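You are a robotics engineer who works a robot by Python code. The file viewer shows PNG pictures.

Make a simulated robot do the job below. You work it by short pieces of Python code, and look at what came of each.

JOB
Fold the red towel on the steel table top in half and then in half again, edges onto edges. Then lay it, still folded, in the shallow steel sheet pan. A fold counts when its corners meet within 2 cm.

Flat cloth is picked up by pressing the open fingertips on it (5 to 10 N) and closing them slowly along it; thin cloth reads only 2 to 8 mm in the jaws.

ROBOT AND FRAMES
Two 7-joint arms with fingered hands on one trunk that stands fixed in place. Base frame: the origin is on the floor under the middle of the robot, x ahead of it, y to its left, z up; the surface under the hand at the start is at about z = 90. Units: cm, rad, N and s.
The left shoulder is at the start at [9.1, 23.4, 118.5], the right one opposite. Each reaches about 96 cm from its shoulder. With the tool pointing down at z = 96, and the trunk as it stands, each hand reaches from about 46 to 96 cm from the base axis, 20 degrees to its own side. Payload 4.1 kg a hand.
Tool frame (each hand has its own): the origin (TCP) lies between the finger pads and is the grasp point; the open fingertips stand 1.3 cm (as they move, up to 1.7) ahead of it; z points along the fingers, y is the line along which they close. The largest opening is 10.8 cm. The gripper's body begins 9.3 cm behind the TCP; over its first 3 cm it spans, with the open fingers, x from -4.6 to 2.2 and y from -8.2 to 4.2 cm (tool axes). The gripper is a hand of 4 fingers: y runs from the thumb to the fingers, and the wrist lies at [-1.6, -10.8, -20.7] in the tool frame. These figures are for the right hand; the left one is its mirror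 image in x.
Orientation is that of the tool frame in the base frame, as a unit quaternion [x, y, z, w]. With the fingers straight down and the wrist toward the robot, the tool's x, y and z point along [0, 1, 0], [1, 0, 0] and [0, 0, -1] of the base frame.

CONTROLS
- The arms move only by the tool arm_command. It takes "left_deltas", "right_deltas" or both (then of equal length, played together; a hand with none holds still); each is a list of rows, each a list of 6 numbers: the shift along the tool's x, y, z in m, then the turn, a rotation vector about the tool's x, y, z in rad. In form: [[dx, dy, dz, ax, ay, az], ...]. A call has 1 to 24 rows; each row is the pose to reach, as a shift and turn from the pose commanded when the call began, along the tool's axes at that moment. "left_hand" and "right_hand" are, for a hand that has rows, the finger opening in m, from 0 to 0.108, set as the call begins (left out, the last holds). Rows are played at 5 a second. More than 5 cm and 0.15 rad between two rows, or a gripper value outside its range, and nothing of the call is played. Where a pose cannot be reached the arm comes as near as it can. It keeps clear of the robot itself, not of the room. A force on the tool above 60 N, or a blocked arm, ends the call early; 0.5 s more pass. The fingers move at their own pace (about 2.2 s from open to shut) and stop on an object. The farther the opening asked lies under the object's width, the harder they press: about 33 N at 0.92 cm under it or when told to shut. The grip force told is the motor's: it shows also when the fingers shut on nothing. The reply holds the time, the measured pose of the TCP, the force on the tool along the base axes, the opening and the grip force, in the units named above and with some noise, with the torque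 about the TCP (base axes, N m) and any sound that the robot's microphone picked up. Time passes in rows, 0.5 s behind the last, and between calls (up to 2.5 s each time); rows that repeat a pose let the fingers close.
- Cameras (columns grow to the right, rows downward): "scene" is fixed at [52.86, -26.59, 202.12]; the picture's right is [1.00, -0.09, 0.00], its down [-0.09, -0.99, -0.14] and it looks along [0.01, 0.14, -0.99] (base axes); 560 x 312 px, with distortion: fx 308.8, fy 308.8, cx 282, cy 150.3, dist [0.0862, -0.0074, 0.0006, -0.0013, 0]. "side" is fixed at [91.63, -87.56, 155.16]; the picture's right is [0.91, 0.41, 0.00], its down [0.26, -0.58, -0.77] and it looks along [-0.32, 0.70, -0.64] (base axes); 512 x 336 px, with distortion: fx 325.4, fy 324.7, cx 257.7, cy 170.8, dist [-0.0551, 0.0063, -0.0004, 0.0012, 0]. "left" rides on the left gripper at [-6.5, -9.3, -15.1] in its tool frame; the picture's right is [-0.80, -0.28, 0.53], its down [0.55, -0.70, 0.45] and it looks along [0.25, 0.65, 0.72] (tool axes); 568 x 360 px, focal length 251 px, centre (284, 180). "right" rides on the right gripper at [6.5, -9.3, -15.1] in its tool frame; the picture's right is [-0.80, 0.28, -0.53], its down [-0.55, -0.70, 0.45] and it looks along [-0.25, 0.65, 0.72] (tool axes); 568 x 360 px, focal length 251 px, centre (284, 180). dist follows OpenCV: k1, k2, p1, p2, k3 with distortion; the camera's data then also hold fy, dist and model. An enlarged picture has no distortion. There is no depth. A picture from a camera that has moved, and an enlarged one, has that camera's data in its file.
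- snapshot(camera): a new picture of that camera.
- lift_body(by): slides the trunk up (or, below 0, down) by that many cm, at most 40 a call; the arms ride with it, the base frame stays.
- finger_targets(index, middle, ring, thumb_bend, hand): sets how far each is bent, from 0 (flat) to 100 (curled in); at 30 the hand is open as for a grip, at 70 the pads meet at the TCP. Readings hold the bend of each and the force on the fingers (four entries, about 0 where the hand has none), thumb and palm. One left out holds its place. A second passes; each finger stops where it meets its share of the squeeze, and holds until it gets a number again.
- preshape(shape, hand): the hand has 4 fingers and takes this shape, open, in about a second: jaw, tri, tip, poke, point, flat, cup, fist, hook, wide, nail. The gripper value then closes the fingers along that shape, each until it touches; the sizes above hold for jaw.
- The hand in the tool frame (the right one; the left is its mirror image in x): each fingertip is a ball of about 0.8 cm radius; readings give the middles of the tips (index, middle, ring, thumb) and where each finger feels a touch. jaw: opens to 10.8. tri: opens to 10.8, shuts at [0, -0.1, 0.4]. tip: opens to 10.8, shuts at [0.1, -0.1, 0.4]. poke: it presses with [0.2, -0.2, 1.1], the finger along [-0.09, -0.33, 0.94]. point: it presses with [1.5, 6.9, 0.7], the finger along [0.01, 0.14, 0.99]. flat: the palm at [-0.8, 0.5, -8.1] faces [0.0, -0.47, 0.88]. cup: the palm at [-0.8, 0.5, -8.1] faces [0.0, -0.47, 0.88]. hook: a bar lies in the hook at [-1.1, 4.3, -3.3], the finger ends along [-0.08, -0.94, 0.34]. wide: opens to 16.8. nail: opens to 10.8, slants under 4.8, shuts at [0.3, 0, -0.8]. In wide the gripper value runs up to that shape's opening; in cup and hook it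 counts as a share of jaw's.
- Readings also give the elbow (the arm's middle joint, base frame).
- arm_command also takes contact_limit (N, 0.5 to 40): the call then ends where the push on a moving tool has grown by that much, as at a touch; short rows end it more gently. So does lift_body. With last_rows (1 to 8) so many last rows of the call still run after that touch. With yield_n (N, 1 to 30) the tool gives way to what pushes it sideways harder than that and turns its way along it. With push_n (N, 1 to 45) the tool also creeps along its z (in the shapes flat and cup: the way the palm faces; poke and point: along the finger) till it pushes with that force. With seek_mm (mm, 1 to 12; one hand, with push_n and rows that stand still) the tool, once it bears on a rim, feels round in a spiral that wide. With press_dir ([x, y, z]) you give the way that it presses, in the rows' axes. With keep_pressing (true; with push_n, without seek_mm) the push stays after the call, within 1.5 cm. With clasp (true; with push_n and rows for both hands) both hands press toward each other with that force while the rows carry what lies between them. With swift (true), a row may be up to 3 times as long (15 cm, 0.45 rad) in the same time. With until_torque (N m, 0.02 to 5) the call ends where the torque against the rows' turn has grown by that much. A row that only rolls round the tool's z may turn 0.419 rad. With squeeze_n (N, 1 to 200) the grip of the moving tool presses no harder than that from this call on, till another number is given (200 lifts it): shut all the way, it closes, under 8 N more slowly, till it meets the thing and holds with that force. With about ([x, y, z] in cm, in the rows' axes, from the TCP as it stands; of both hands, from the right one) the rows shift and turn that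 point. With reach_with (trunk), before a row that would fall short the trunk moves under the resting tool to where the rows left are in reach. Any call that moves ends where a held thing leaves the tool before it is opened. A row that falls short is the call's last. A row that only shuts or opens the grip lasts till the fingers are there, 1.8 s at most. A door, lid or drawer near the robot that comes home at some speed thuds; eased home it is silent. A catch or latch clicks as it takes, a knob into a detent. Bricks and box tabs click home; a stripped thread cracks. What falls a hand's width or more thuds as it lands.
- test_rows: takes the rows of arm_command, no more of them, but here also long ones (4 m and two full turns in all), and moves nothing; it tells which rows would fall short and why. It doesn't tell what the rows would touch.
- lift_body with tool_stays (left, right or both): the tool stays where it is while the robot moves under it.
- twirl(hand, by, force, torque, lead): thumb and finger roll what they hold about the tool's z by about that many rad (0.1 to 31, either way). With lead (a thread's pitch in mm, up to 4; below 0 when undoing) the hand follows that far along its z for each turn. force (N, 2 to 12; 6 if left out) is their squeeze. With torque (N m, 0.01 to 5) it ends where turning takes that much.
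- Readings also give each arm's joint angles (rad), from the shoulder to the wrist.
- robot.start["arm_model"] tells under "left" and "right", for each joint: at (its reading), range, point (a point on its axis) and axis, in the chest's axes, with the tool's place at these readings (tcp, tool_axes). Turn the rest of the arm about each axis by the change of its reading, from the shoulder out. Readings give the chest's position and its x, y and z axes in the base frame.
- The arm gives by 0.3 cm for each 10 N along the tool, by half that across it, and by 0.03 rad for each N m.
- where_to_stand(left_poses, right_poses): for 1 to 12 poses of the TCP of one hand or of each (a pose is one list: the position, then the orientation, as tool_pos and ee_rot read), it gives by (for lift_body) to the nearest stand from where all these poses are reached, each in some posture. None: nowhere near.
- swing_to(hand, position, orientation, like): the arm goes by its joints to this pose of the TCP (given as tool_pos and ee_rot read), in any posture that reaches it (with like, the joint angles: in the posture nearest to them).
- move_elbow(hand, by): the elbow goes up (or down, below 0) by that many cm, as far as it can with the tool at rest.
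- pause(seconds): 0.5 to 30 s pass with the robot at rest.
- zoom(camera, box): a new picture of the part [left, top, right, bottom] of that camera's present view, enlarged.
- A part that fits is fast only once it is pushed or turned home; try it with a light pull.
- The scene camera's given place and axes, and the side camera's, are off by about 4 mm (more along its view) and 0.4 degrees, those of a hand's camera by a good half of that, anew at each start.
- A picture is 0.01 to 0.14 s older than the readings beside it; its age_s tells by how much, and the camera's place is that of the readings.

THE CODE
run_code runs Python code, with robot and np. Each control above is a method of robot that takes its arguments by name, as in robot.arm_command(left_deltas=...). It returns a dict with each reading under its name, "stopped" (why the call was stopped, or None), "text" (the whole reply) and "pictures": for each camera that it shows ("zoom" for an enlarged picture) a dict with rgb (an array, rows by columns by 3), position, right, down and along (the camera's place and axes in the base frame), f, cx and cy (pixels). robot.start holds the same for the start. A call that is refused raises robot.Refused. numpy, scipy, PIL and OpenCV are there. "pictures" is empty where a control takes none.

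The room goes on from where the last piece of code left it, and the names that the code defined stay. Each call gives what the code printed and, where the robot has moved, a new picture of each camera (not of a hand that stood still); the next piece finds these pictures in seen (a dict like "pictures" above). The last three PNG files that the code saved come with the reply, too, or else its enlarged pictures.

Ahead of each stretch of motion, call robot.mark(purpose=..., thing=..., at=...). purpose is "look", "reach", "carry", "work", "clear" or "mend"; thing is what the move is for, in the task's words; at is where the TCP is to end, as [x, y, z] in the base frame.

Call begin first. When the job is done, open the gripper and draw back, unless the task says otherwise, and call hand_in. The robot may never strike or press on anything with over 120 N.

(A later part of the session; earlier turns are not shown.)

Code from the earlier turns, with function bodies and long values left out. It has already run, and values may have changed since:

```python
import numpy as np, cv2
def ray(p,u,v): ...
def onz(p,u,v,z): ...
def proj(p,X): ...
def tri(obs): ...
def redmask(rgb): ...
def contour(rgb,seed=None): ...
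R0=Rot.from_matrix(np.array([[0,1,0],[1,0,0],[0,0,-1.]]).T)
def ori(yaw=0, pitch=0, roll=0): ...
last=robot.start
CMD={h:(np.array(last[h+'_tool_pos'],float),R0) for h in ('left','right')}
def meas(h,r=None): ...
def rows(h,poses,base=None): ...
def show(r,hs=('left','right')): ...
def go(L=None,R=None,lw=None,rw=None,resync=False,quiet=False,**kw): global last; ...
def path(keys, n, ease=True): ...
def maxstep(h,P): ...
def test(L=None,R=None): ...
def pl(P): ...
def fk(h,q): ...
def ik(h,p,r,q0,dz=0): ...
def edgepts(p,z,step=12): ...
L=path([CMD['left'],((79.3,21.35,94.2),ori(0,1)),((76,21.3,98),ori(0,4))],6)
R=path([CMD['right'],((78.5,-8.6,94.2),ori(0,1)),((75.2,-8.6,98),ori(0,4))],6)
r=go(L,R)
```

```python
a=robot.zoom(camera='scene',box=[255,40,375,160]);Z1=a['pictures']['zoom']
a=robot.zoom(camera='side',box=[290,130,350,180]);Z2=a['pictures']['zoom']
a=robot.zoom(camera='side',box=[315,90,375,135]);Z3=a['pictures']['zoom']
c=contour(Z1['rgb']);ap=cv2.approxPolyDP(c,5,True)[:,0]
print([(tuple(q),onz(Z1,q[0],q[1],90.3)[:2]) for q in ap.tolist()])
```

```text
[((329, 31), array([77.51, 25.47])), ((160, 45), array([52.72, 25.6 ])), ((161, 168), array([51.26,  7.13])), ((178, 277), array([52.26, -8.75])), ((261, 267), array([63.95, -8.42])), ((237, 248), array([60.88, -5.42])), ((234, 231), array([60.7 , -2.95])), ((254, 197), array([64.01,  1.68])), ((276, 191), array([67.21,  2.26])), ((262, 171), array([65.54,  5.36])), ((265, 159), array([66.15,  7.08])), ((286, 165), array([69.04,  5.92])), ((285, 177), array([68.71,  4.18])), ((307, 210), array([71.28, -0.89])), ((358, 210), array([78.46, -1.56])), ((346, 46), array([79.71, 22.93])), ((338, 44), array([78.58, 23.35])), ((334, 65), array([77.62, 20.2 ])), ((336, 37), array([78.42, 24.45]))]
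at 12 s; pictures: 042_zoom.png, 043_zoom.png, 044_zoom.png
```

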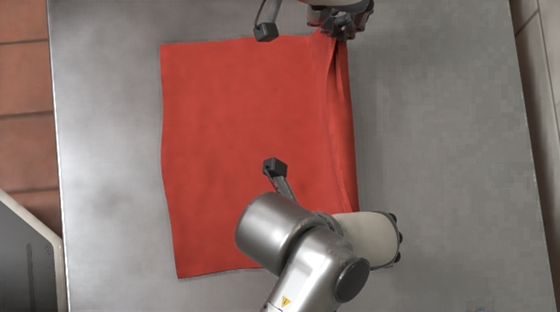

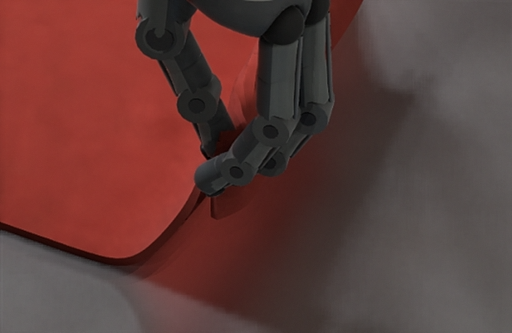

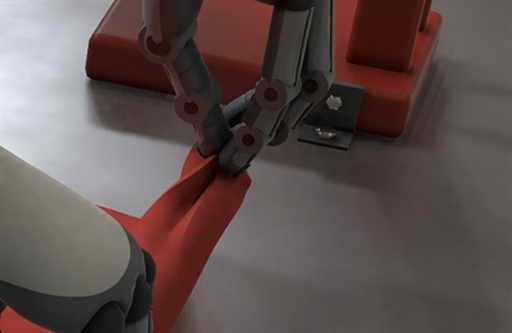

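```python
robot.mark(purpose='work',thing='first fold of the red towel',at=[58.8,22.3,93.4])
L=path([CMD['left'],((69.5,21.7,101),ori(0,13)),((63,22.1,98),ori(0,23)),((59.2,22.3,93.8),ori(0,28))],16)
R=path([CMD['right'],((68.7,-8.2,101),ori(0,13)),((62.2,-7.8,98),ori(0,23)),((58.4,-7.6,93.8),ori(0,28))],16)
print(maxstep('left',L),maxstep('right',R))
t=robot.test_rows(left_deltas=rows('left',L),right_deltas=rows('right',R));print(t['text'][:200])
if 'every row' in t['text']:
    r=go(L,R)
    a=robot.zoom(camera='scene',box=[255,40,375,160]);Z1=a['pictures']['zoom']
    a=robot.zoom(camera='side',box=[235,110,325,180]);Z2=a['pictures']['zoom']
```

```text
(np.float64(1.7404143626853537), 0.04039529760111216) (np.float64(1.74041436268536), 0.0403952976011121)
every row is in reach
left fingertips at the last pose, as now bent (base frame): [[60.3, 21.4, 93.4], [60.2, 23.5, 93.3], [59.4, 25.1, 93.5], [59.0, 22.2, 93.3]]
right fingertips at the last pose, as
t 15.7 stopped None
left [59.24, 22.34, 93.32] [0.686, 0.686, 0.17, 0.172] F [-0.7, 0.0, -0.7] w 0.03 gf 33.0 ff [0.0, 0.1, 0.1, 0.1, 0.0, 0.0] elb [28.98, 55.64, 111.06]
   tips [[-0.98, 0.97, 0.5], [1.08, 0.85, 0.48], [2.69, 0.19, -0.09], [-0.25, -0.18, 0.01]] q [0.838, 1.203, -0.873, 2.34, -2.84, 1.316, -1.766]
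right [58.5, -7.83, 93.61] [0.685, 0.687, 0.17, 0.17] F [-0.2, 0.0, -0.3] w 0.0 gf 32.6 ff [0.0, 0.0, 0.0, 0.0, 0.1, 0.0] elb [42.08, -42.35, 113.35]
   tips [[1.03, 1.32, 0.55], [-1.27, 0.71, 0.45], [-2.7, 0.18, -0.01], [0.14, -0.08, 0.13]] q [1.246, 0.822, -1.244, 2.274, -2.855, 1.672, -1.527]
at 16 s; pictures: scene, right, left, side, 047_zoom.png, 048_zoom.png
```

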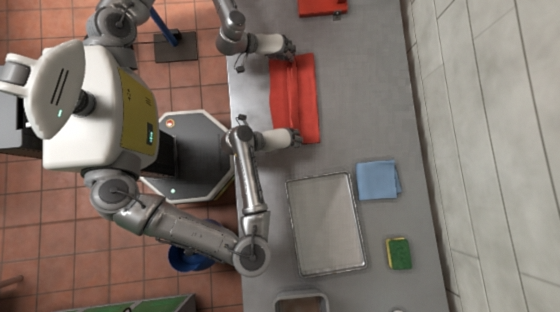

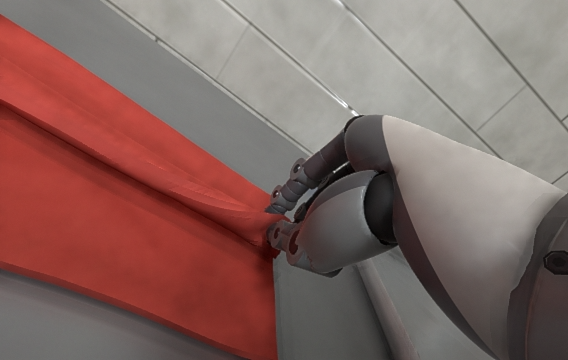

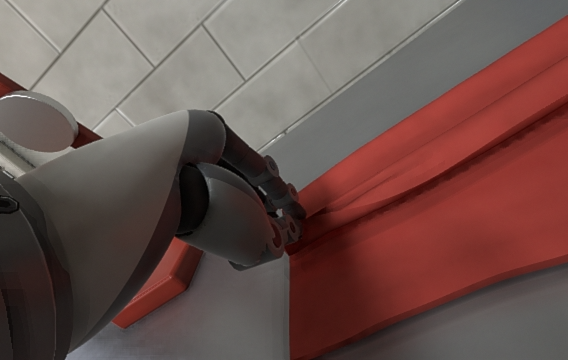

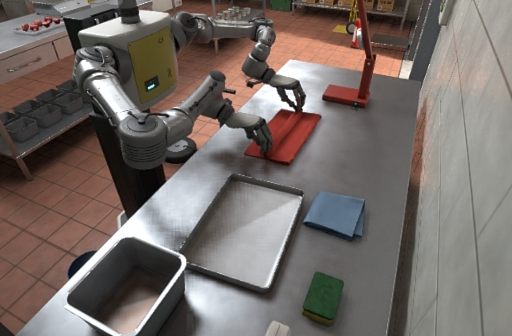

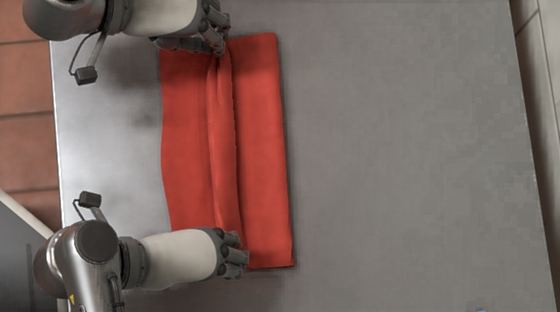

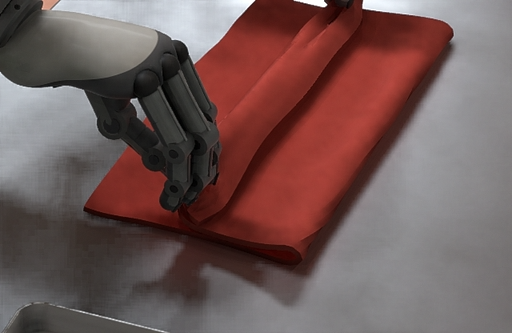

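```python
c=contour(Z1['rgb']);ap=cv2.approxPolyDP(c,2,True)[:,0]
for q in ap.tolist(): print(q,onz(Z1,q[0],q[1],90.3)[:2],onz(Z1,q[0],q[1],91.2)[:2])
a=robot.zoom(camera='side',box=[243,140,297,175]);Z2=a['pictures']['zoom']
a=robot.zoom(camera='side',box=[275,95,329,130]);Z3=a['pictures']['zoom']
def ony(p,u,v,y):
    o,d=ray(p,u,v); return o+d*(y-o[1])/d[1]
```

```text
[272, 32] [69.19 26.08] [69.06 25.66]
[225, 39] [62.25 25.64] [62.17 25.22]
[225, 51] [62.07 23.8 ] [61.99 23.4 ]
[219, 58] [61.09 22.82] [61.03 22.42]
[216, 71] [60.46 20.88] [60.4  20.49]
[214, 55] [60.41 23.34] [60.35 22.94]
[209, 57] [59.66 23.1 ] [59.6 22.7]
[208, 53] [59.57 23.73] [59.52 23.32]
[195, 53] [57.69 23.9 ] [57.65 23.5 ]
[183, 48] [56.02 24.83] [55.99 24.42]
[174, 50] [54.68 24.65] [54.67 24.23]
[174, 45] [54.75 25.41] [54.74 24.99]
[159, 49] [52.52 25.  ] [52.52 24.59]
[163, 106] [52.34 16.3 ] [52.35 15.96]
[161, 170] [51.23  6.84] [51.24  6.57]
[171, 229] [51.89 -1.84] [51.9  -2.04]
[210, 226] [57.4  -1.92] [57.37 -2.12]
[226, 231] [59.58 -2.85] [59.52 -3.04]
[235, 230] [60.86 -2.82] [60.79 -3.01]
[242, 244] [61.63 -4.91] [61.56 -5.09]
[236, 248] [60.74 -5.4 ] [60.67 -5.57]
[249, 252] [62.5  -6.14] [62.42 -6.31]
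[249, 263] [62.34 -7.7 ] [62.26 -7.85]
[246, 265] [61.89 -7.94] [61.82 -8.09]
[249, 269] [62.25 -8.55] [62.17 -8.69]
[287, 267] [67.57 -8.76] [67.45 -8.9 ]
[294, 264] [68.6  -8.42] [68.47 -8.57]
[276, 36] [69.71 25.42] [69.58 25.  ]
at 16 s; pictures: 050_zoom.png, 051_zoom.png
```

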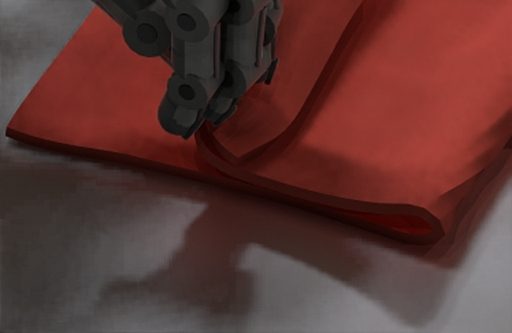

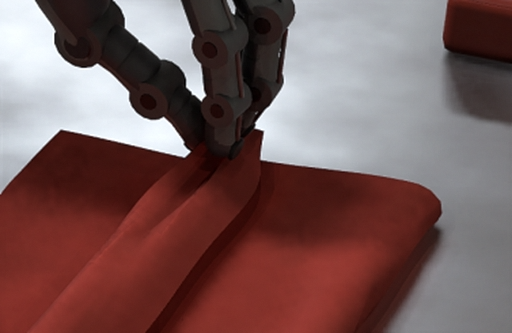

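```python
A=onz(Z2,8,133,90.15);print('NR',A)
B=onz(Z2,425,240,90.15);print('loop bottom',B)
def onplane(p,u,v,A,B):
    n=np.cross(B-A,[0,0,1.]);o,d=ray(p,u,v);return o+d*((A-o)@n)/(d@n)
bot=[(8,133),(100,153),(200,172),(300,203),(380,231),(425,240),(437,234),(438,224)]
top=[(438,224),(428,213),(410,209),(335,202),(270,186),(232,172),(208,153),(201,138),(206,122)]
for nm,pp in (('bot',bot),('top',top)):
    X=np.array([onplane(Z2,u,v,A,B) for u,v in pp]);print(nm,X,np.linalg.norm(np.diff(X,axis=0),axis=1).sum())
print('flap corner',onplane(Z2,238,160,A,B))
print('NL',onz(Z3,61,130,90.35),'loopL',onz(Z3,440,208,90.8))
P,Rr=meas('right');print([ (P+Rr.apply(t),proj(Z2,P+Rr.apply(t))) for t in last['right_fingertips']])
a=robot.zoom(camera='right',box=[180,150,340,290])
a=robot.zoom(camera='left',box=[240,150,400,290])
```

```text
NR [51.43 -9.74 90.15]
loop bottom [66.95 -9.38 90.15]
bot [[51.43 -9.74 90.15]
 [54.98 -9.66 90.31]
 [58.74 -9.57 90.59]
 [62.44 -9.49 90.36]
 [65.35 -9.42 90.04]
 [66.95 -9.38 90.15]
 [67.36 -9.38 90.53]
 [67.36 -9.38 90.97]] 16.555096313635268
top [[67.36 -9.38 90.97]
 [66.99 -9.38 91.32]
 [66.35 -9.4  91.3 ]
 [63.69 -9.46 90.79]
 [61.33 -9.51 90.76]
 [59.92 -9.55 90.95]
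 [59.03 -9.57 91.5 ]
 [58.76 -9.57 92.06]
 [58.93 -9.57 92.79]] 10.06998879145363
flap corner [60.13 -9.54 91.52]
NL [51.78 24.27 90.35] loopL [68.71 23.77 90.8 ]
[(array([59.92, -6.8 , 93.74]), array([264.71,  63.03])), (array([59.34, -9.1 , 93.54]), array([222.82,  99.5 ])), (array([ 58.66, -10.53,  93.7 ]), array([187.64, 113.59])), (array([58.49, -7.69, 93.46]), array([216.03,  73.56]))]
at 16 s; pictures: 052_zoom.png, 053_zoom.png
```

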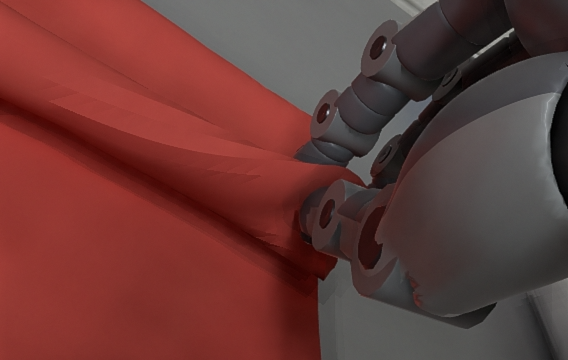

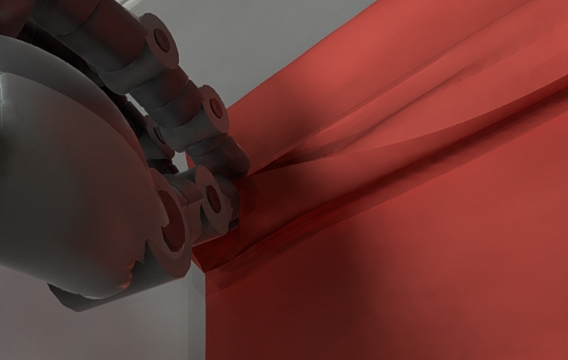

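```python
for h in ('left','right'): CMD[h]=(meas(h)[0],CMD[h][1])
robot.mark(purpose='mend',thing='first fold of the red towel, even the halves',at=[58.9,22.3,92.8])
L1=path([CMD['left'],((63.8,22.2,97.2),ori(0,21)),((68.8,22.1,99.9),ori(0,14))],8)
R1=path([CMD['right'],((63.8,-7.8,97.2),ori(0,21)),((68.8,-7.9,99.9),ori(0,14))],8)
L2=path([L1[-1],((63.3,22.3,97.5),ori(0,14)),((58.9,22.3,92.8),ori(0,5))],11)
R2=path([R1[-1],((63.7,-7.7,97.7),ori(0,14)),((59.2,-7.7,92.8),ori(0,5))],11)
r=go(L1+L2,R1+R2)
a=robot.zoom(camera='scene',box=[255,40,375,160]);Z1=a['pictures']['zoom']
a=robot.zoom(camera='side',box=[243,140,297,175]);Z2=a['pictures']['zoom']
a=robot.zoom(camera='side',box=[275,95,329,130]);Z3=a['pictures']['zoom']
c=contour(Z1['rgb']);ap=cv2.approxPolyDP(c,2.5,True)[:,0]
for q in ap.tolist(): print(q,onz(Z1,q[0],q[1],90.3)[:2],onz(Z1,q[0],q[1],91.2)[:2])
```

```text
t 20.0 stopped None
left [58.97, 22.3, 92.74] [0.707, 0.706, 0.032, 0.03] F [0.1, -0.4, 0.3] w 0.01 gf 32.8 ff [0.1, 0.0, 0.0, 0.0, 0.0, 0.0] elb [31.85, 54.19, 114.12]
   tips [[-0.98, 0.97, 0.5], [1.13, 0.86, 0.45], [2.69, 0.19, -0.09], [-0.25, -0.18, 0.01]] q [1.007, 1.189, -0.906, 2.091, -2.295, 1.311, -2.0]
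right [59.13, -7.37, 92.85] [0.706, 0.707, 0.032, 0.032] F [-0.4, -0.5, 0.2] w 0.0 gf 32.6 ff [0.0, 0.0, 0.1, 0.0, 0.0, 0.1] elb [42.2, -42.14, 116.2]
   tips [[1.03, 1.32, 0.55], [-1.25, 0.65, 0.34], [-2.7, 0.18, -0.01], [0.24, -0.19, 0.09]] q [1.311, 0.845, -1.171, 2.009, -2.349, 1.484, -1.71]
[157, 45] [52.28 25.64] [52.29 25.22]
[161, 105] [52.07 16.48] [52.08 16.13]
[160, 170] [51.09  6.85] [51.1   6.58]
[169, 214] [51.8   0.34] [51.81  0.12]
[196, 220] [55.52 -0.88] [55.5  -1.08]
[203, 225] [56.43 -1.69] [56.41 -1.89]
[232, 222] [60.55 -1.64] [60.49 -1.84]
[250, 225] [63.03 -2.3 ] [62.95 -2.5 ]
[256, 230] [63.8 -3.1] [63.71 -3.28]
[257, 242] [63.76 -4.82] [63.67 -5.  ]
[265, 252] [64.73 -6.35] [64.64 -6.51]
[263, 266] [64.24 -8.3 ] [64.15 -8.45]
[296, 263] [68.89 -8.31] [68.76 -8.46]
[271, 32] [69.05 26.1 ] [68.92 25.67]
[233, 36] [63.46 26.  ] [63.37 25.57]
[232, 47] [63.14 24.32] [63.06 23.91]
[224, 50] [61.94 23.97] [61.86 23.56]
[224, 42] [62.06 25.2 ] [61.98 24.78]
[219, 53] [61.17 23.58] [61.1  23.18]
[223, 56] [61.7  23.07] [61.63 22.67]
[218, 55] [60.99 23.29] [60.93 22.89]
[211, 70] [59.76 21.1 ] [59.7  20.71]
[209, 55] [59.69 23.41] [59.63 23.01]
[190, 45] [57.07 25.2 ] [57.04 24.78]
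[188, 39] [56.87 26.14] [56.84 25.72]
[180, 44] [55.64 25.48] [55.61 25.07]
at 20 s; pictures: scene, right, left, side, 055_zoom.png, 056_zoom.png, 057_zoom.png
```

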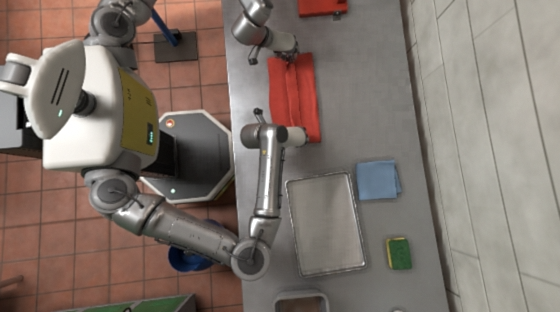

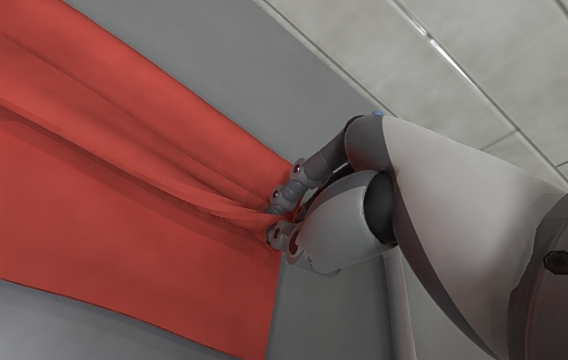

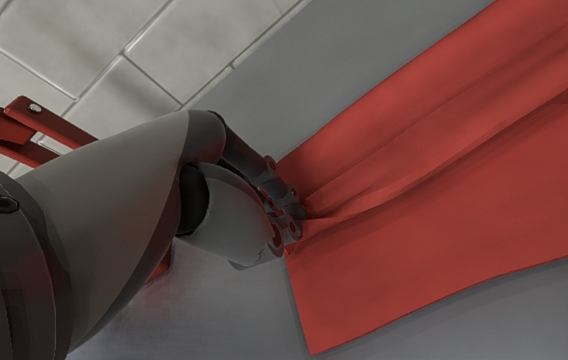

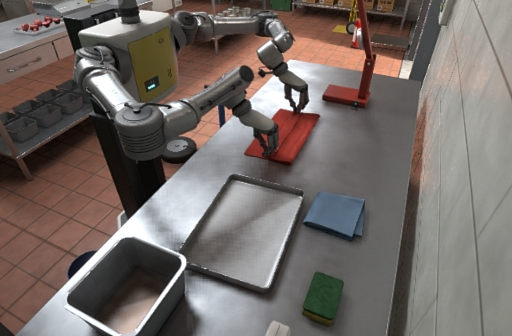

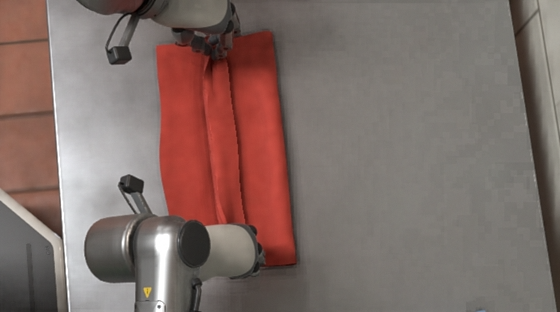

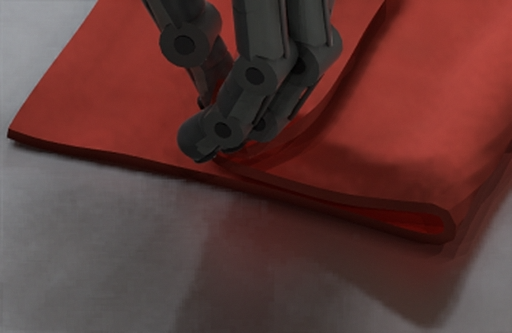

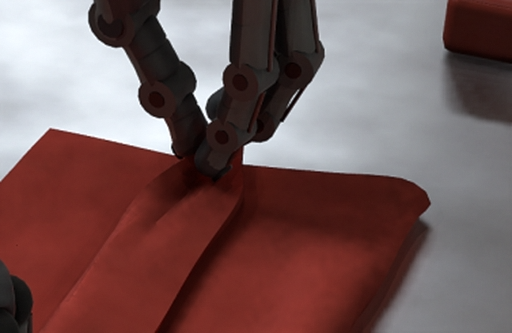

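```python
robot.mark(purpose='work',thing='let go of the red towel and turn its flap out flat',at=[56.2,22.0,92.7])
L=path([CMD['left'],((56.2,22.0,92.75),ori(0,1))],6,ease=False)
R=path([CMD['right'],((56.5,-7.5,92.75),ori(0,1))],6,ease=False)
r=go(L,R,lw=5,rw=5)
a=robot.zoom(camera='scene',box=[255,40,375,160]);Z1=a['pictures']['zoom']
a=robot.zoom(camera='side',box=[235,135,297,175]);Z2=a['pictures']['zoom']
a=robot.zoom(camera='side',box=[268,95,329,135]);Z3=a['pictures']['zoom']
```

```text
t 21.7 stopped None
left [56.22, 22.09, 92.79] [0.707, 0.707, 0.004, 0.006] F [-0.4, -0.2, 0.0] w 5.15 gf 0.0 ff [0.0, 0.0, 0.0, 0.0, 0.0, 0.0] elb [31.47, 54.02, 114.31]
   tips [[-0.91, 3.3, 0.35], [1.05, 3.31, 0.43], [2.78, 3.32, -0.04], [0.28, -3.39, 0.37]] q [0.997, 1.194, -0.888, 2.124, -2.225, 1.363, -2.0]
right [56.62, -7.33, 92.75] [0.706, 0.708, 0.006, 0.006] F [0.5, -0.1, 0.1] w 5.08 gf 0.0 ff [0.0, 0.1, 0.0, 0.0, 0.0, 0.0] elb [42.52, -42.08, 115.7]
   tips [[0.85, 3.35, 0.4], [-0.96, 3.3, 0.35], [-2.81, 3.29, -0.03], [-0.28, -3.3, 0.39]] q [1.297, 0.838, -1.147, 2.035, -2.281, 1.531, -1.712]
at 22 s; pictures: scene, right, left, side, 060_zoom.png, 061_zoom.png, 062_zoom.png
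```

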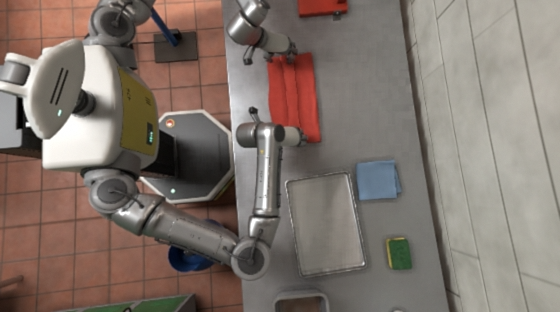

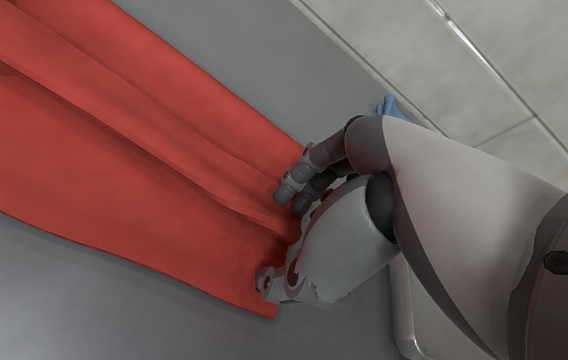

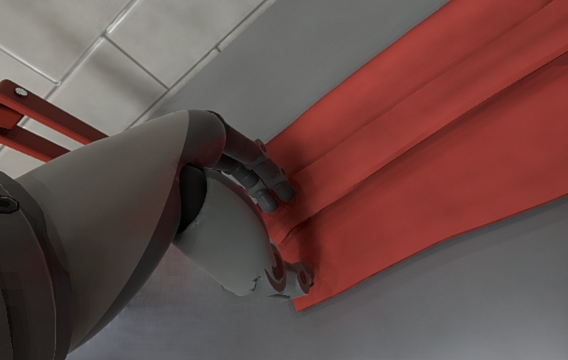

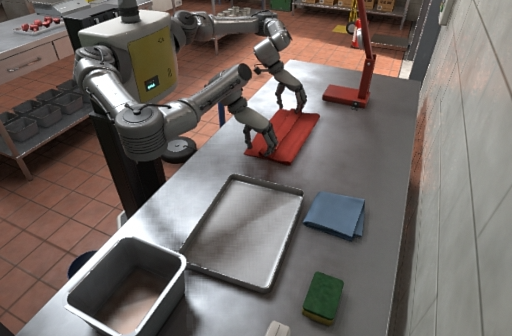

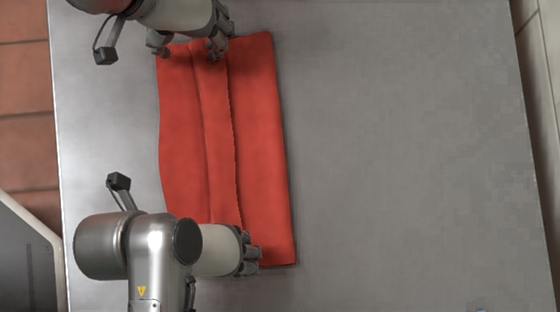

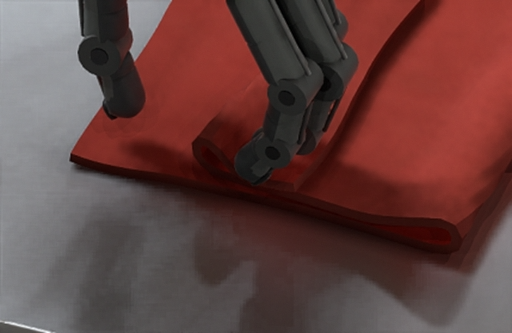

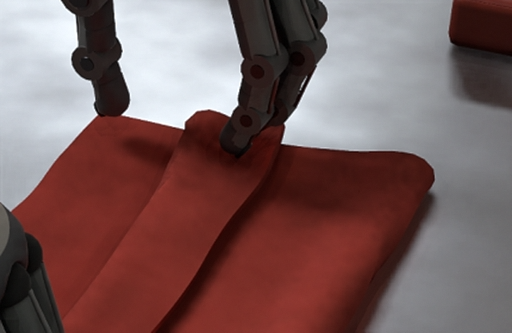

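```python
robot.mark(purpose='work',thing='brush the flap of the red towel out flat',at=[51.2,22.0,92.7])
L=path([CMD['left'],((51.2,22.0,92.7),ori(0,0))],7,ease=False)
R=path([CMD['right'],((51.5,-7.6,92.7),ori(0,0))],7,ease=False)
t=robot.test_rows(left_deltas=rows('left',L+[((46.5,22,92.8),ori())]),right_deltas=rows('right',R+[((46.5,-7.6,92.8),ori())]));print(t['text'][:300])
r=go(L,R)
a=robot.zoom(camera='scene',box=[255,40,375,160]);Z1=a['pictures']['zoom']
a=robot.zoom(camera='side',box=[235,135,297,175]);Z2=a['pictures']['zoom']
a=robot.zoom(camera='side',box=[268,95,329,135]);Z3=a['pictures']['zoom']
```

```text
every row is in reach
left fingertips at the last pose, as now bent (base frame): [[49.8, 21.2, 92.4], [49.8, 23.1, 92.4], [49.8, 24.9, 92.8], [43.1, 22.4, 92.5]]
right fingertips at the last pose, as now bent (base frame): [[49.8, -6.5, 92.4], [49.8, -8.3, 92.4], [49.8, -10.2, 92.8], [43.2, -7.7, 9
t 23.7 stopped None
left [51.35, 22.05, 92.75] [0.706, 0.708, -0.001, 0.001] F [0.5, 0.8, -0.4] w 5.15 gf 0.0 ff [0.1, 0.1, 0.1, 0.1, 0.0, 0.0] elb [30.3, 55.46, 114.89]
   tips [[-0.91, 3.3, 0.35], [1.05, 3.31, 0.43], [2.78, 3.32, -0.04], [0.28, -3.39, 0.37]] q [0.972, 1.241, -0.878, 2.271, -2.217, 1.417, -1.909]
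right [51.58, -7.5, 92.54] [0.706, 0.708, 0.001, 0.0] F [0.4, -0.5, -0.6] w 5.08 gf 0.0 ff [0.0, 0.1, 0.1, 0.0, 0.0, 0.0] elb [42.37, -42.13, 115.74]
   tips [[0.85, 3.35, 0.4], [-0.96, 3.3, 0.35], [-2.81, 3.29, -0.03], [-0.28, -3.3, 0.39]] q [1.292, 0.84, -1.15, 2.176, -2.272, 1.618, -1.602]
at 24 s; pictures: scene, right, left, side, 066_zoom.png, 067_zoom.png, 068_zoom.png
```

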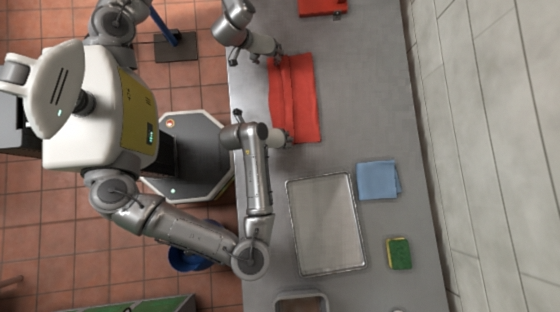

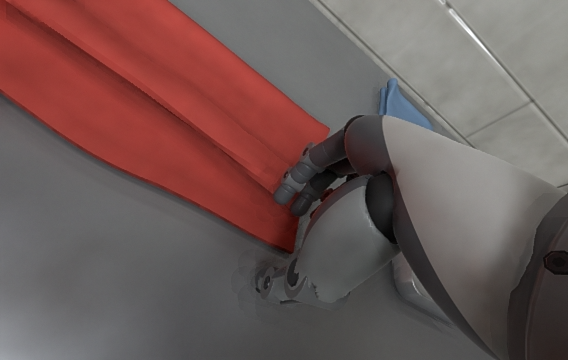

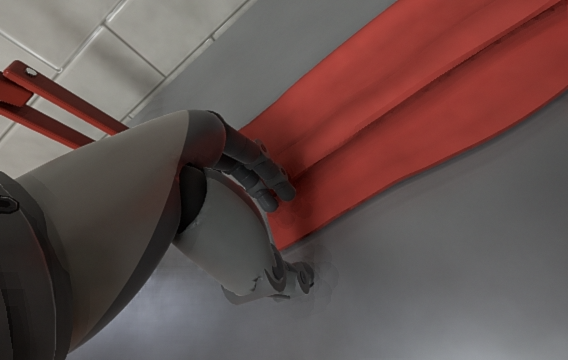

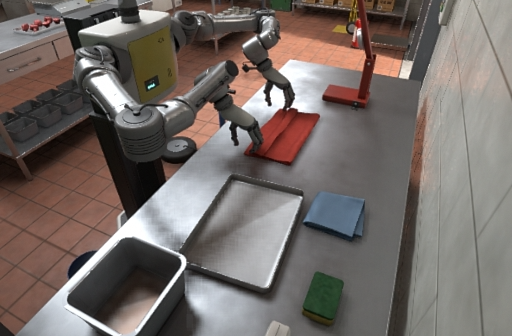

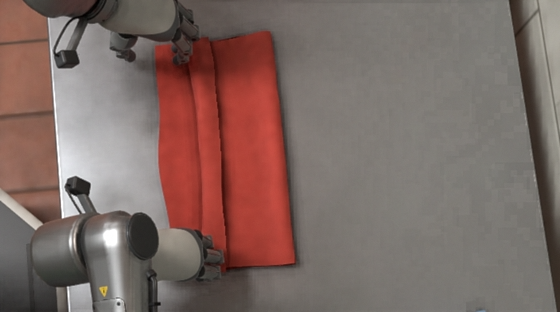

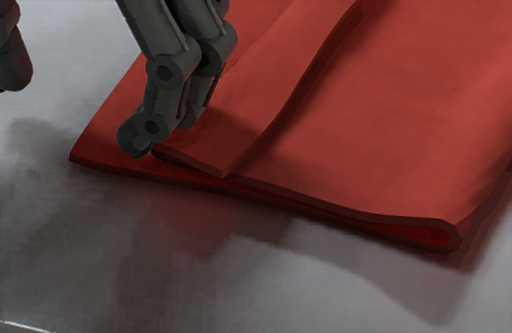

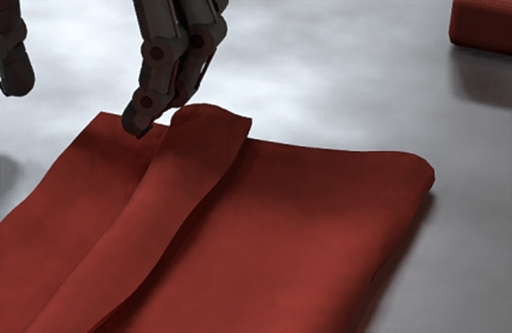

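```python
A=onz(Z2,72,160,90.15);B=onz(Z2,440,249,90.15);print(A,B)
for nm,q in dict(apex=(152,151),flapend=(224,177),flapendtop=(223,169),main=(260,186),maintop=(300,193)).items(): print(nm,onplane(Z2,*q,A,B))
for q in [(210,40),(214,70),(218,120),(220,170),(225,230),(228,265),(188,70),(197,130),(201,220)]: print(q,onz(Z1,*q,91.3))
a=robot.zoom(camera='side',box=[243,143,273,163])
a=robot.zoom(camera='right',box=[200,130,350,270])
a=robot.zoom(camera='left',box=[220,120,380,260])
```

```text
[51.47 -9.88 90.15] [67.04 -9.19 90.15]
apex [54.98 -9.72 91.57]
flapend [58.05 -9.59 91.13]
flapendtop [58.   -9.59 91.51]
main [59.57 -9.52 91.11]
maintop [61.24 -9.45 91.24]
(210, 40) [59.99 25.23 91.3 ]
(214, 70) [60.13 20.63 91.3 ]
(218, 120) [59.97 13.12 91.3 ]
(220, 170) [59.54  5.77 91.3 ]
(225, 230) [59.39 -2.9  91.3 ]
(228, 265) [59.32 -7.88 91.3 ]
(188, 70) [56.4  20.98 91.3 ]
(197, 130) [56.85 11.92 91.3 ]
(201, 220) [56.19 -1.17 91.3 ]
at 24 s; pictures: 070_zoom.png, 071_zoom.png, 072_zoom.png
```

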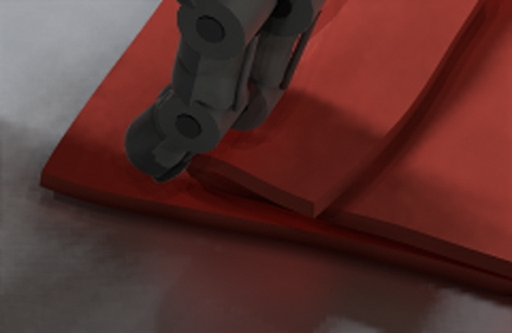

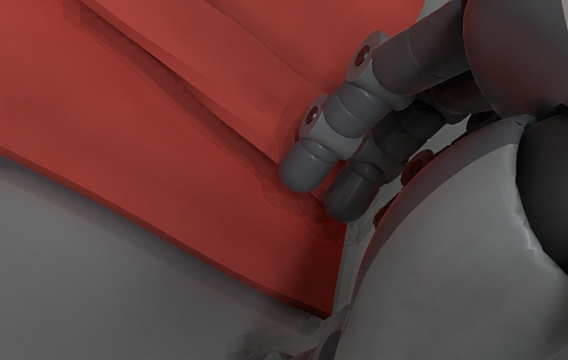

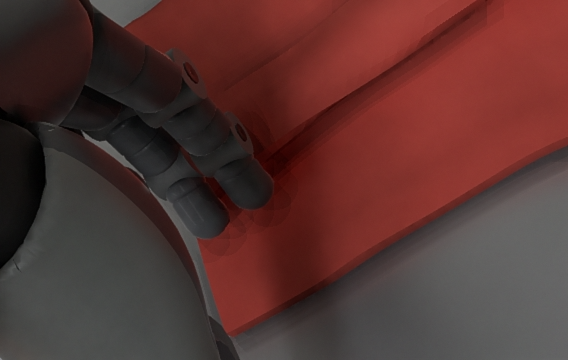

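```python
robot.mark(purpose='mend',thing='brush the flap of the red towel out flat',at=[51.5,20,92.4])
def hop(h,y0,y1):
    k=[CMD[h],((51.6,y0,94.0),ori()),((55.0,(y0+y1)/2,94.5),ori()),((56.9,y1,93.6),ori()),((56.9,y1,92.4),ori())]
    return path(k,8)
L=hop('left',22,20);R=hop('right',-7.6,-5.6)
L+=path([L[-1],((51.5,20,92.4),ori())],8,ease=False)
R+=path([R[-1],((51.3,-5.6,92.4),ori())],8,ease=False)
r=go(L,R,lw=7,rw=7)
a=robot.zoom(camera='scene',box=[255,40,375,160]);Z1=a['pictures']['zoom']
a=robot.zoom(camera='side',box=[235,135,297,175]);Z2=a['pictures']['zoom']
a=robot.zoom(camera='side',box=[268,95,329,135]);Z3=a['pictures']['zoom']
```

```text
t 27.5 stopped None
left [51.56, 20.11, 92.52] [0.706, 0.708, -0.001, 0.001] F [-0.6, -0.1, 0.9] w 6.81 gf 0.1 ff [0.0, 0.0, 0.0, 0.0, 0.0, 0.0] elb [32.08, 54.2, 114.34]
   tips [[-0.91, 4.19, 0.42], [0.93, 4.21, 0.31], [2.8, 4.35, 0.06], [0.49, -4.37, 0.28]] q [0.998, 1.176, -0.902, 2.262, -2.246, 1.461, -1.876]
right [51.27, -5.42, 92.33] [0.706, 0.708, 0.001, 0.0] F [0.0, 0.3, 0.0] w 6.87 gf 0.0 ff [0.0, 0.0, 0.0, 0.0, 0.0, 0.0] elb [43.35, -40.43, 115.24]
   tips [[0.9, 4.15, 0.41], [-0.86, 4.22, 0.5], [-2.78, 4.41, -0.06], [-0.56, -4.31, 0.41]] q [1.297, 0.777, -1.155, 2.157, -2.292, 1.651, -1.58]
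at 28 s; pictures: scene, right, left, side, 074_zoom.png, 075_zoom.png, 076_zoom.png
```

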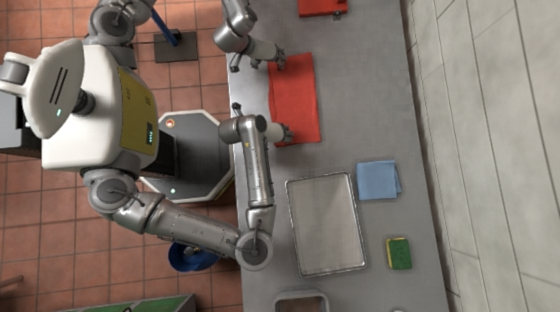

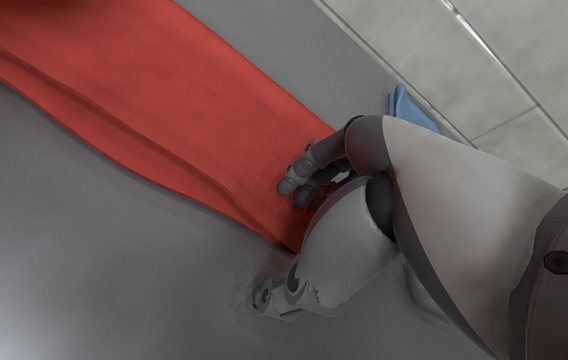

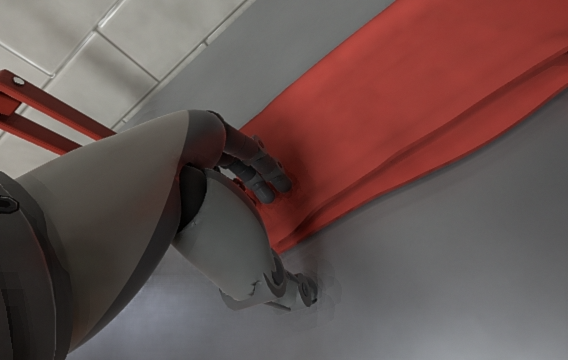

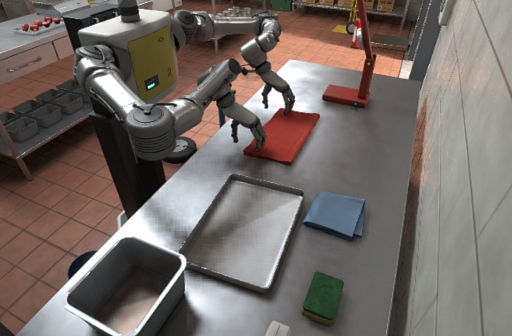

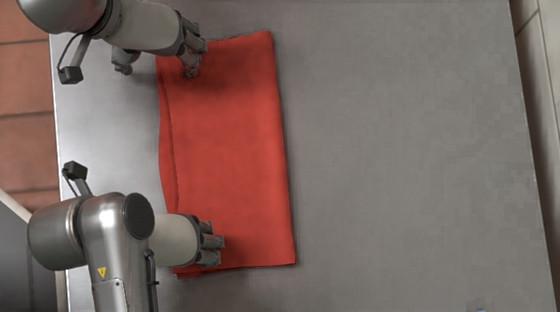

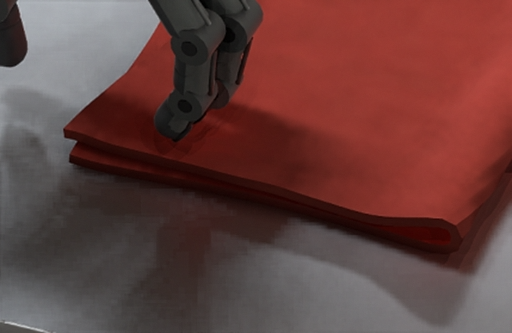

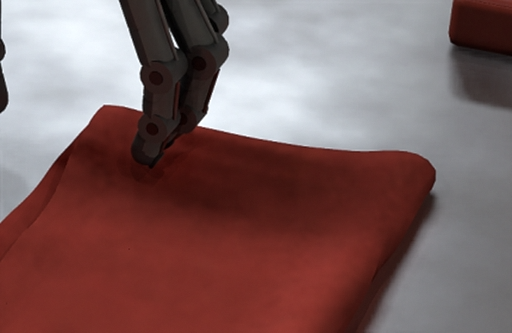

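```python
print('bottom NR',onz(Z2,71,157,90.3),'top FR',onz(Z2,65,131,91.0),'left corner top',onz(Z3,104,105,91.0),onz(Z3,100,112,90.4))
a=robot.zoom(camera='scene',box=[260,48,320,82]);Za=a['pictures']['zoom']
a=robot.zoom(camera='scene',box=[266,122,326,156]);Zb=a['pictures']['zoom']
a=robot.zoom(camera='left',box=[230,190,350,280]);Zc=a['pictures']['zoom']
qn={h:np.array(last[h+'_joint angles']) for h in ('left','right')}
def iktrack(h,poses,dz=0,q=None):
    q=qn[h].copy() if q is None else q;out=[]
    for p,r in poses:
        q,e,el=ik(h,p,r,q,dz);out.append((q,e,el))
    return out
for dz in (0,10):
  for h,yaws in (('left',(-90,-70)),('right',(90,70))):
    for yaw in yaws:
      for x in (54.5,66):
        P=[(CMD[h][0]+[3,0,6],ori(yaw/2)),((x,21,92),ori(yaw)),((x,7,102),ori(yaw)),((x,-4,93),ori(yaw))]
        o=iktrack(h,P,dz)
        print(dz,h,yaw,x,[round(e,1) for q,e,el in o[1:]],o[1][0],o[1][2],o[3][0],o[3][2])
```

```text
bottom NR [51.43 -9.89 90.3 ] top FR [50.87 -9.24 91.  ] left corner top [51.42 23.78 91.  ] [51.12 24.08 90.4 ]
0 left -90 54.5 [np.float64(2.2), np.float64(0.0), np.float64(0.0)] [ 2.07  0.95 -2.52  1.79 -2.81 -0.59 -1.99] [ 37.86  39.73 138.79] [ 2.2   0.43 -2.34  1.68 -2.64 -0.41 -1.66] [ 40.91  19.24 140.85]
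0 left -90 66 [np.float64(1.1), np.float64(0.0), np.float64(0.0)] [ 1.96  0.74 -2.52  1.3  -2.81 -0.89 -1.88] [ 42.69  33.92 134.68] [ 2.07  0.31 -2.42  1.2  -2.72 -0.72 -1.57] [ 43.63  16.5  135.06]
0 left -70 54.5 [np.float64(1.2), np.float64(0.0), np.float64(0.0)] [ 2.12  1.   -2.52  1.93 -2.81 -0.29 -1.74] [ 36.06  41.21 140.04] [ 2.23  0.45 -2.31  1.8  -2.6  -0.11 -1.42] [ 40.18  19.82 142.02]
0 left -70 66 [np.float64(0.5), np.float64(0.0), np.float64(0.0)] [ 2.02  0.8  -2.52  1.48 -2.81 -0.57 -1.63] [ 41.03  35.39 136.98] [ 2.13  0.34 -2.42  1.38 -2.69 -0.41 -1.31] [ 42.49  16.8  137.53]
0 right 90 54.5 [np.float64(5.4), np.float64(6.9), np.float64(0.0)] [ 1.82  0.36 -1.79  1.51 -1.57  0.39 -2.95] [ 46.55 -19.85 127.53] [ 2.22  0.51 -2.52  1.72 -2.47 -0.52 -1.94] [ 40.29 -22.55 142.09]
0 right 90 66 [np.float64(9.2), np.float64(10.5), np.float64(0.0)] [ 1.84  0.31 -1.92  1.3  -1.57  0.25 -2.95] [ 46.33 -18.05 127.62] [ 2.07  0.42 -2.52  1.27 -2.66 -0.77 -1.72] [ 43.62 -20.89 136.29]
0 right 70 54.5 [np.float64(0.3), np.float64(1.5), np.float64(2.5)] [ 1.63  0.35 -1.53  1.39 -1.58  0.69 -2.95] [ 47.55 -21.56 120.95] [ 1.8   0.93 -1.94  1.9  -1.57  0.36 -2.95] [ 41.27 -40.48 131.37]
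0 right 70 66 [np.float64(4.5), np.float64(5.5), np.float64(5.9)] [ 1.67  0.31 -1.63  1.17 -1.57  0.58 -2.95] [ 47.35 -19.53 121.8 ] [ 1.81  0.82 -1.99  1.64 -1.57  0.29 -2.95] [ 43.14 -36.88 130.88]
10 left -90 54.5 [np.float64(0.0), np.float64(0.0), np.float64(0.0)] [ 1.89  0.82 -2.52  1.69 -2.79 -0.51 -2.08] [ 42.28  37.15 142.83] [ 1.99  0.36 -2.33  1.59 -2.6  -0.32 -1.82] [ 44.9   18.91 142.84]
10 left -90 66 [np.float64(0.0), np.float64(0.0), np.float64(0.0)] [ 1.79  0.64 -2.52  1.21 -2.79 -0.82 -1.96] [ 45.48  32.23 137.96] [ 1.89  0.23 -2.43  1.11 -2.7  -0.65 -1.67] [ 45.95  15.82 137.66]
10 left -70 54.5 [np.float64(0.0), np.float64(0.0), np.float64(0.0)] [ 1.9   0.89 -2.51  1.79 -2.57 -0.27 -2.05] [ 41.05  39.39 143.26] [ 1.98  0.41 -2.28  1.69 -2.36 -0.03 -1.82] [ 45.03  20.96 142.98]
10 left -70 66 [np.float64(0.0), np.float64(0.0), np.float64(0.0)] [ 1.81  0.75 -2.45  1.39 -2.81 -0.5  -1.72] [ 44.1   35.32 139.66] [ 1.94  0.28 -2.39  1.29 -2.68 -0.32 -1.43] [ 45.57  16.89 139.92]
10 right 90 54.5 [np.float64(4.8), np.float64(5.5), np.float64(0.0)] [ 1.77  0.22 -2.    1.4  -1.57  0.18 -2.95] [ 46.64 -15.84 133.63] [ 2.01  0.43 -2.52  1.63 -2.35 -0.46 -2.15] [ 44.61 -21.98 144.17]
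10 right 90 66 [np.float64(8.7), np.float64(0.0), np.float64(0.0)] [ 1.76  0.18 -2.09  1.18 -1.57  0.08 -2.95] [ 46.49 -14.64 132.58] [ 1.89  0.35 -2.52  1.18 -2.62 -0.7  -1.83] [ 46.26 -20.3  138.9 ]
10 right 70 54.5 [np.float64(0.3), np.float64(0.9), np.float64(1.4)] [ 1.57  0.27 -1.73  1.3  -1.58  0.48 -2.95] [ 47.39 -19.17 127.28] [ 1.79  0.73 -2.22  1.77 -1.57  0.05 -2.95] [ 44.51 -34.68 139.03]
10 right 70 66 [np.float64(4.4), np.float64(4.8), np.float64(5.0)] [ 1.59  0.21 -1.8   1.07 -1.57  0.4  -2.95] [ 47.11 -17.13 127.34] [ 1.75  0.66 -2.2   1.52 -1.57  0.06 -2.95] [ 45.6  -32.57 137.1 ]
at 28 s; pictures: 078_zoom.png, 079_zoom.png, 080_zoom.png
```

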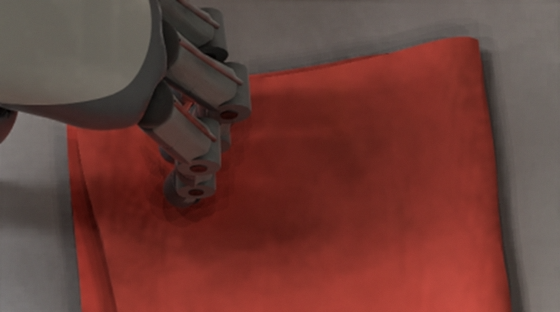

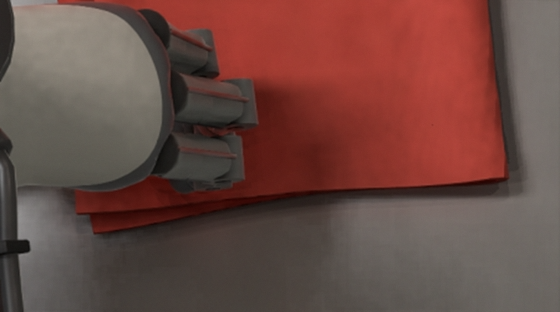

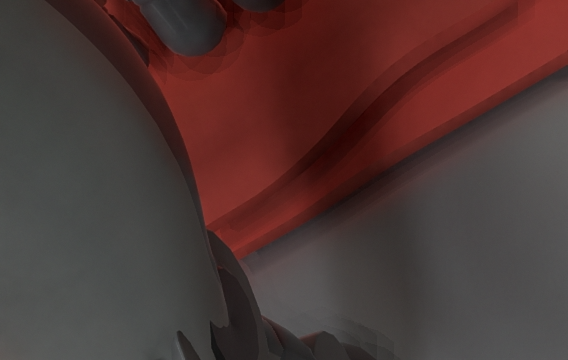

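```python
def trial(xl,xr,yl,yr,y0=21,y1=-4,pl_=0,pr_=0,only=None):
    def mk(h,x,yaw,pt):
        p=CMD[h][0];s=1 if h=='left' else -1
        return [(p+[1,0,4],ori(yaw*0.15)),(((p[0]+x)/2,(p[1]+y0)/2+(0 if h=='left' else -4),100),ori(yaw*0.55)),((x,y0,96),ori(yaw,pt)),((x,y0,92),ori(yaw,pt)),((x,y0*0.75+y1*0.25,99),ori(yaw,pt)),((x,(y0+y1)/2,102),ori(yaw,pt)),((x,y0*.25+y1*.75,99),ori(yaw,pt)),((x,y1,93.5),ori(yaw,pt)),((x,y1-8,93.5),ori(yaw,pt))]
    a={}
    if only!='right':a['left_deltas']=rows('left',mk('left',xl,yl,pl_))
    if only!='left':a['right_deltas']=rows('right',mk('right',xr,yr,pr_))
    t=robot.test_rows(**a)
    print((xl,xr,yl,yr,only),[l for l in t['text'].split('\n') if 'fingertips' not in l])
for yw in (90,75,60):
    trial(66,54.5,-yw,yw);trial(54.5,66,-yw,yw)
```

```text
(66, 54.5, -90, 90, None) ['left hand would fall short: row 2, 3, 4, 5, 6, 7, 8, 9 (row 2: joint 7 at its end (1 is at the shoulder); short by 1.6 cm and 0.14 rad; another posture of the arm reaches the last pose; with reach_with the robot looks for a place from which the rows are in reach)']
(54.5, 66, -90, 90, None) ['left hand would fall short: row 2, 3, 4, 5, 6, 7, 8, 9 (row 2: joint 7 at its end (1 is at the shoulder); short by 0.3 cm and 0.087 rad; another posture of the arm reaches the last pose; with reach_with the robot looks for a place from which the rows are in reach)']
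(66, 54.5, -75, 75, None) ['left hand would fall short: row 3, 4, 5, 6, 7, 8, 9 (row 3: joint 7 at its end (1 is at the shoulder); short by 8.3 cm and 0.593 rad; another posture of the arm reaches the last pose; with reach_with the robot looks for a place from which the rows are in reach)', 'right hand would fall short: row 3, 4, 5, 6, 7, 8, 9 (row 3: joint 7 at its end (1 is at the shoulder); short by 2.3 cm and 0.07 rad; another posture of the arm reaches the last pose; with reach_with the robot looks for a place from which the rows are in reach)']
(54.5, 66, -75, 75, None) ['left hand would fall short: row 3, 4, 5, 6, 7, 8, 9 (row 3: joint 7 at its end (1 is at the shoulder); short by 3.9 cm and 0.524 rad; the last pose is in reach with the trunk moved by 5.0 cm; with reach_with the robot looks for a place from which the rows are in reach)']
(66, 54.5, -60, 60, None) ['left hand would fall short: row 3, 4, 5, 6, 7, 8, 9 (row 3: joint 7 at its end (1 is at the shoulder); short by 6.4 cm and 0.384 rad; another posture of the arm reaches the last pose; with reach_with the robot looks for a place from which the rows are in reach)', 'right hand would fall short: row 9 (row 9: joint 7 at its end (1 is at the shoulder); short by 3.9 cm and 0.017 rad; another posture of the arm reaches the last pose; with reach_with the robot looks for a place from which the rows are in reach)']
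(54.5, 66, -60, 60, None) ['left hand would fall short: row 3, 4, 5, 6, 7, 8, 9 (row 3: joint 7 at its end (1 is at the shoulder); short by 2.6 cm and 0.297 rad; the last pose is in reach with the trunk moved by -15.0 cm; with reach_with the robot looks for a place from which the rows are in reach)', 'right hand would fall short: row 3, 4, 5, 6, 7, 8, 9 (row 3: joint 7 at its end (1 is at the shoulder); short by 2.7 cm and 0.07 rad; another posture of the arm reaches the last pose; with reach_with the robot looks for a place from which the rows are in reach)']
at 28 s; pictures: scene, side
```

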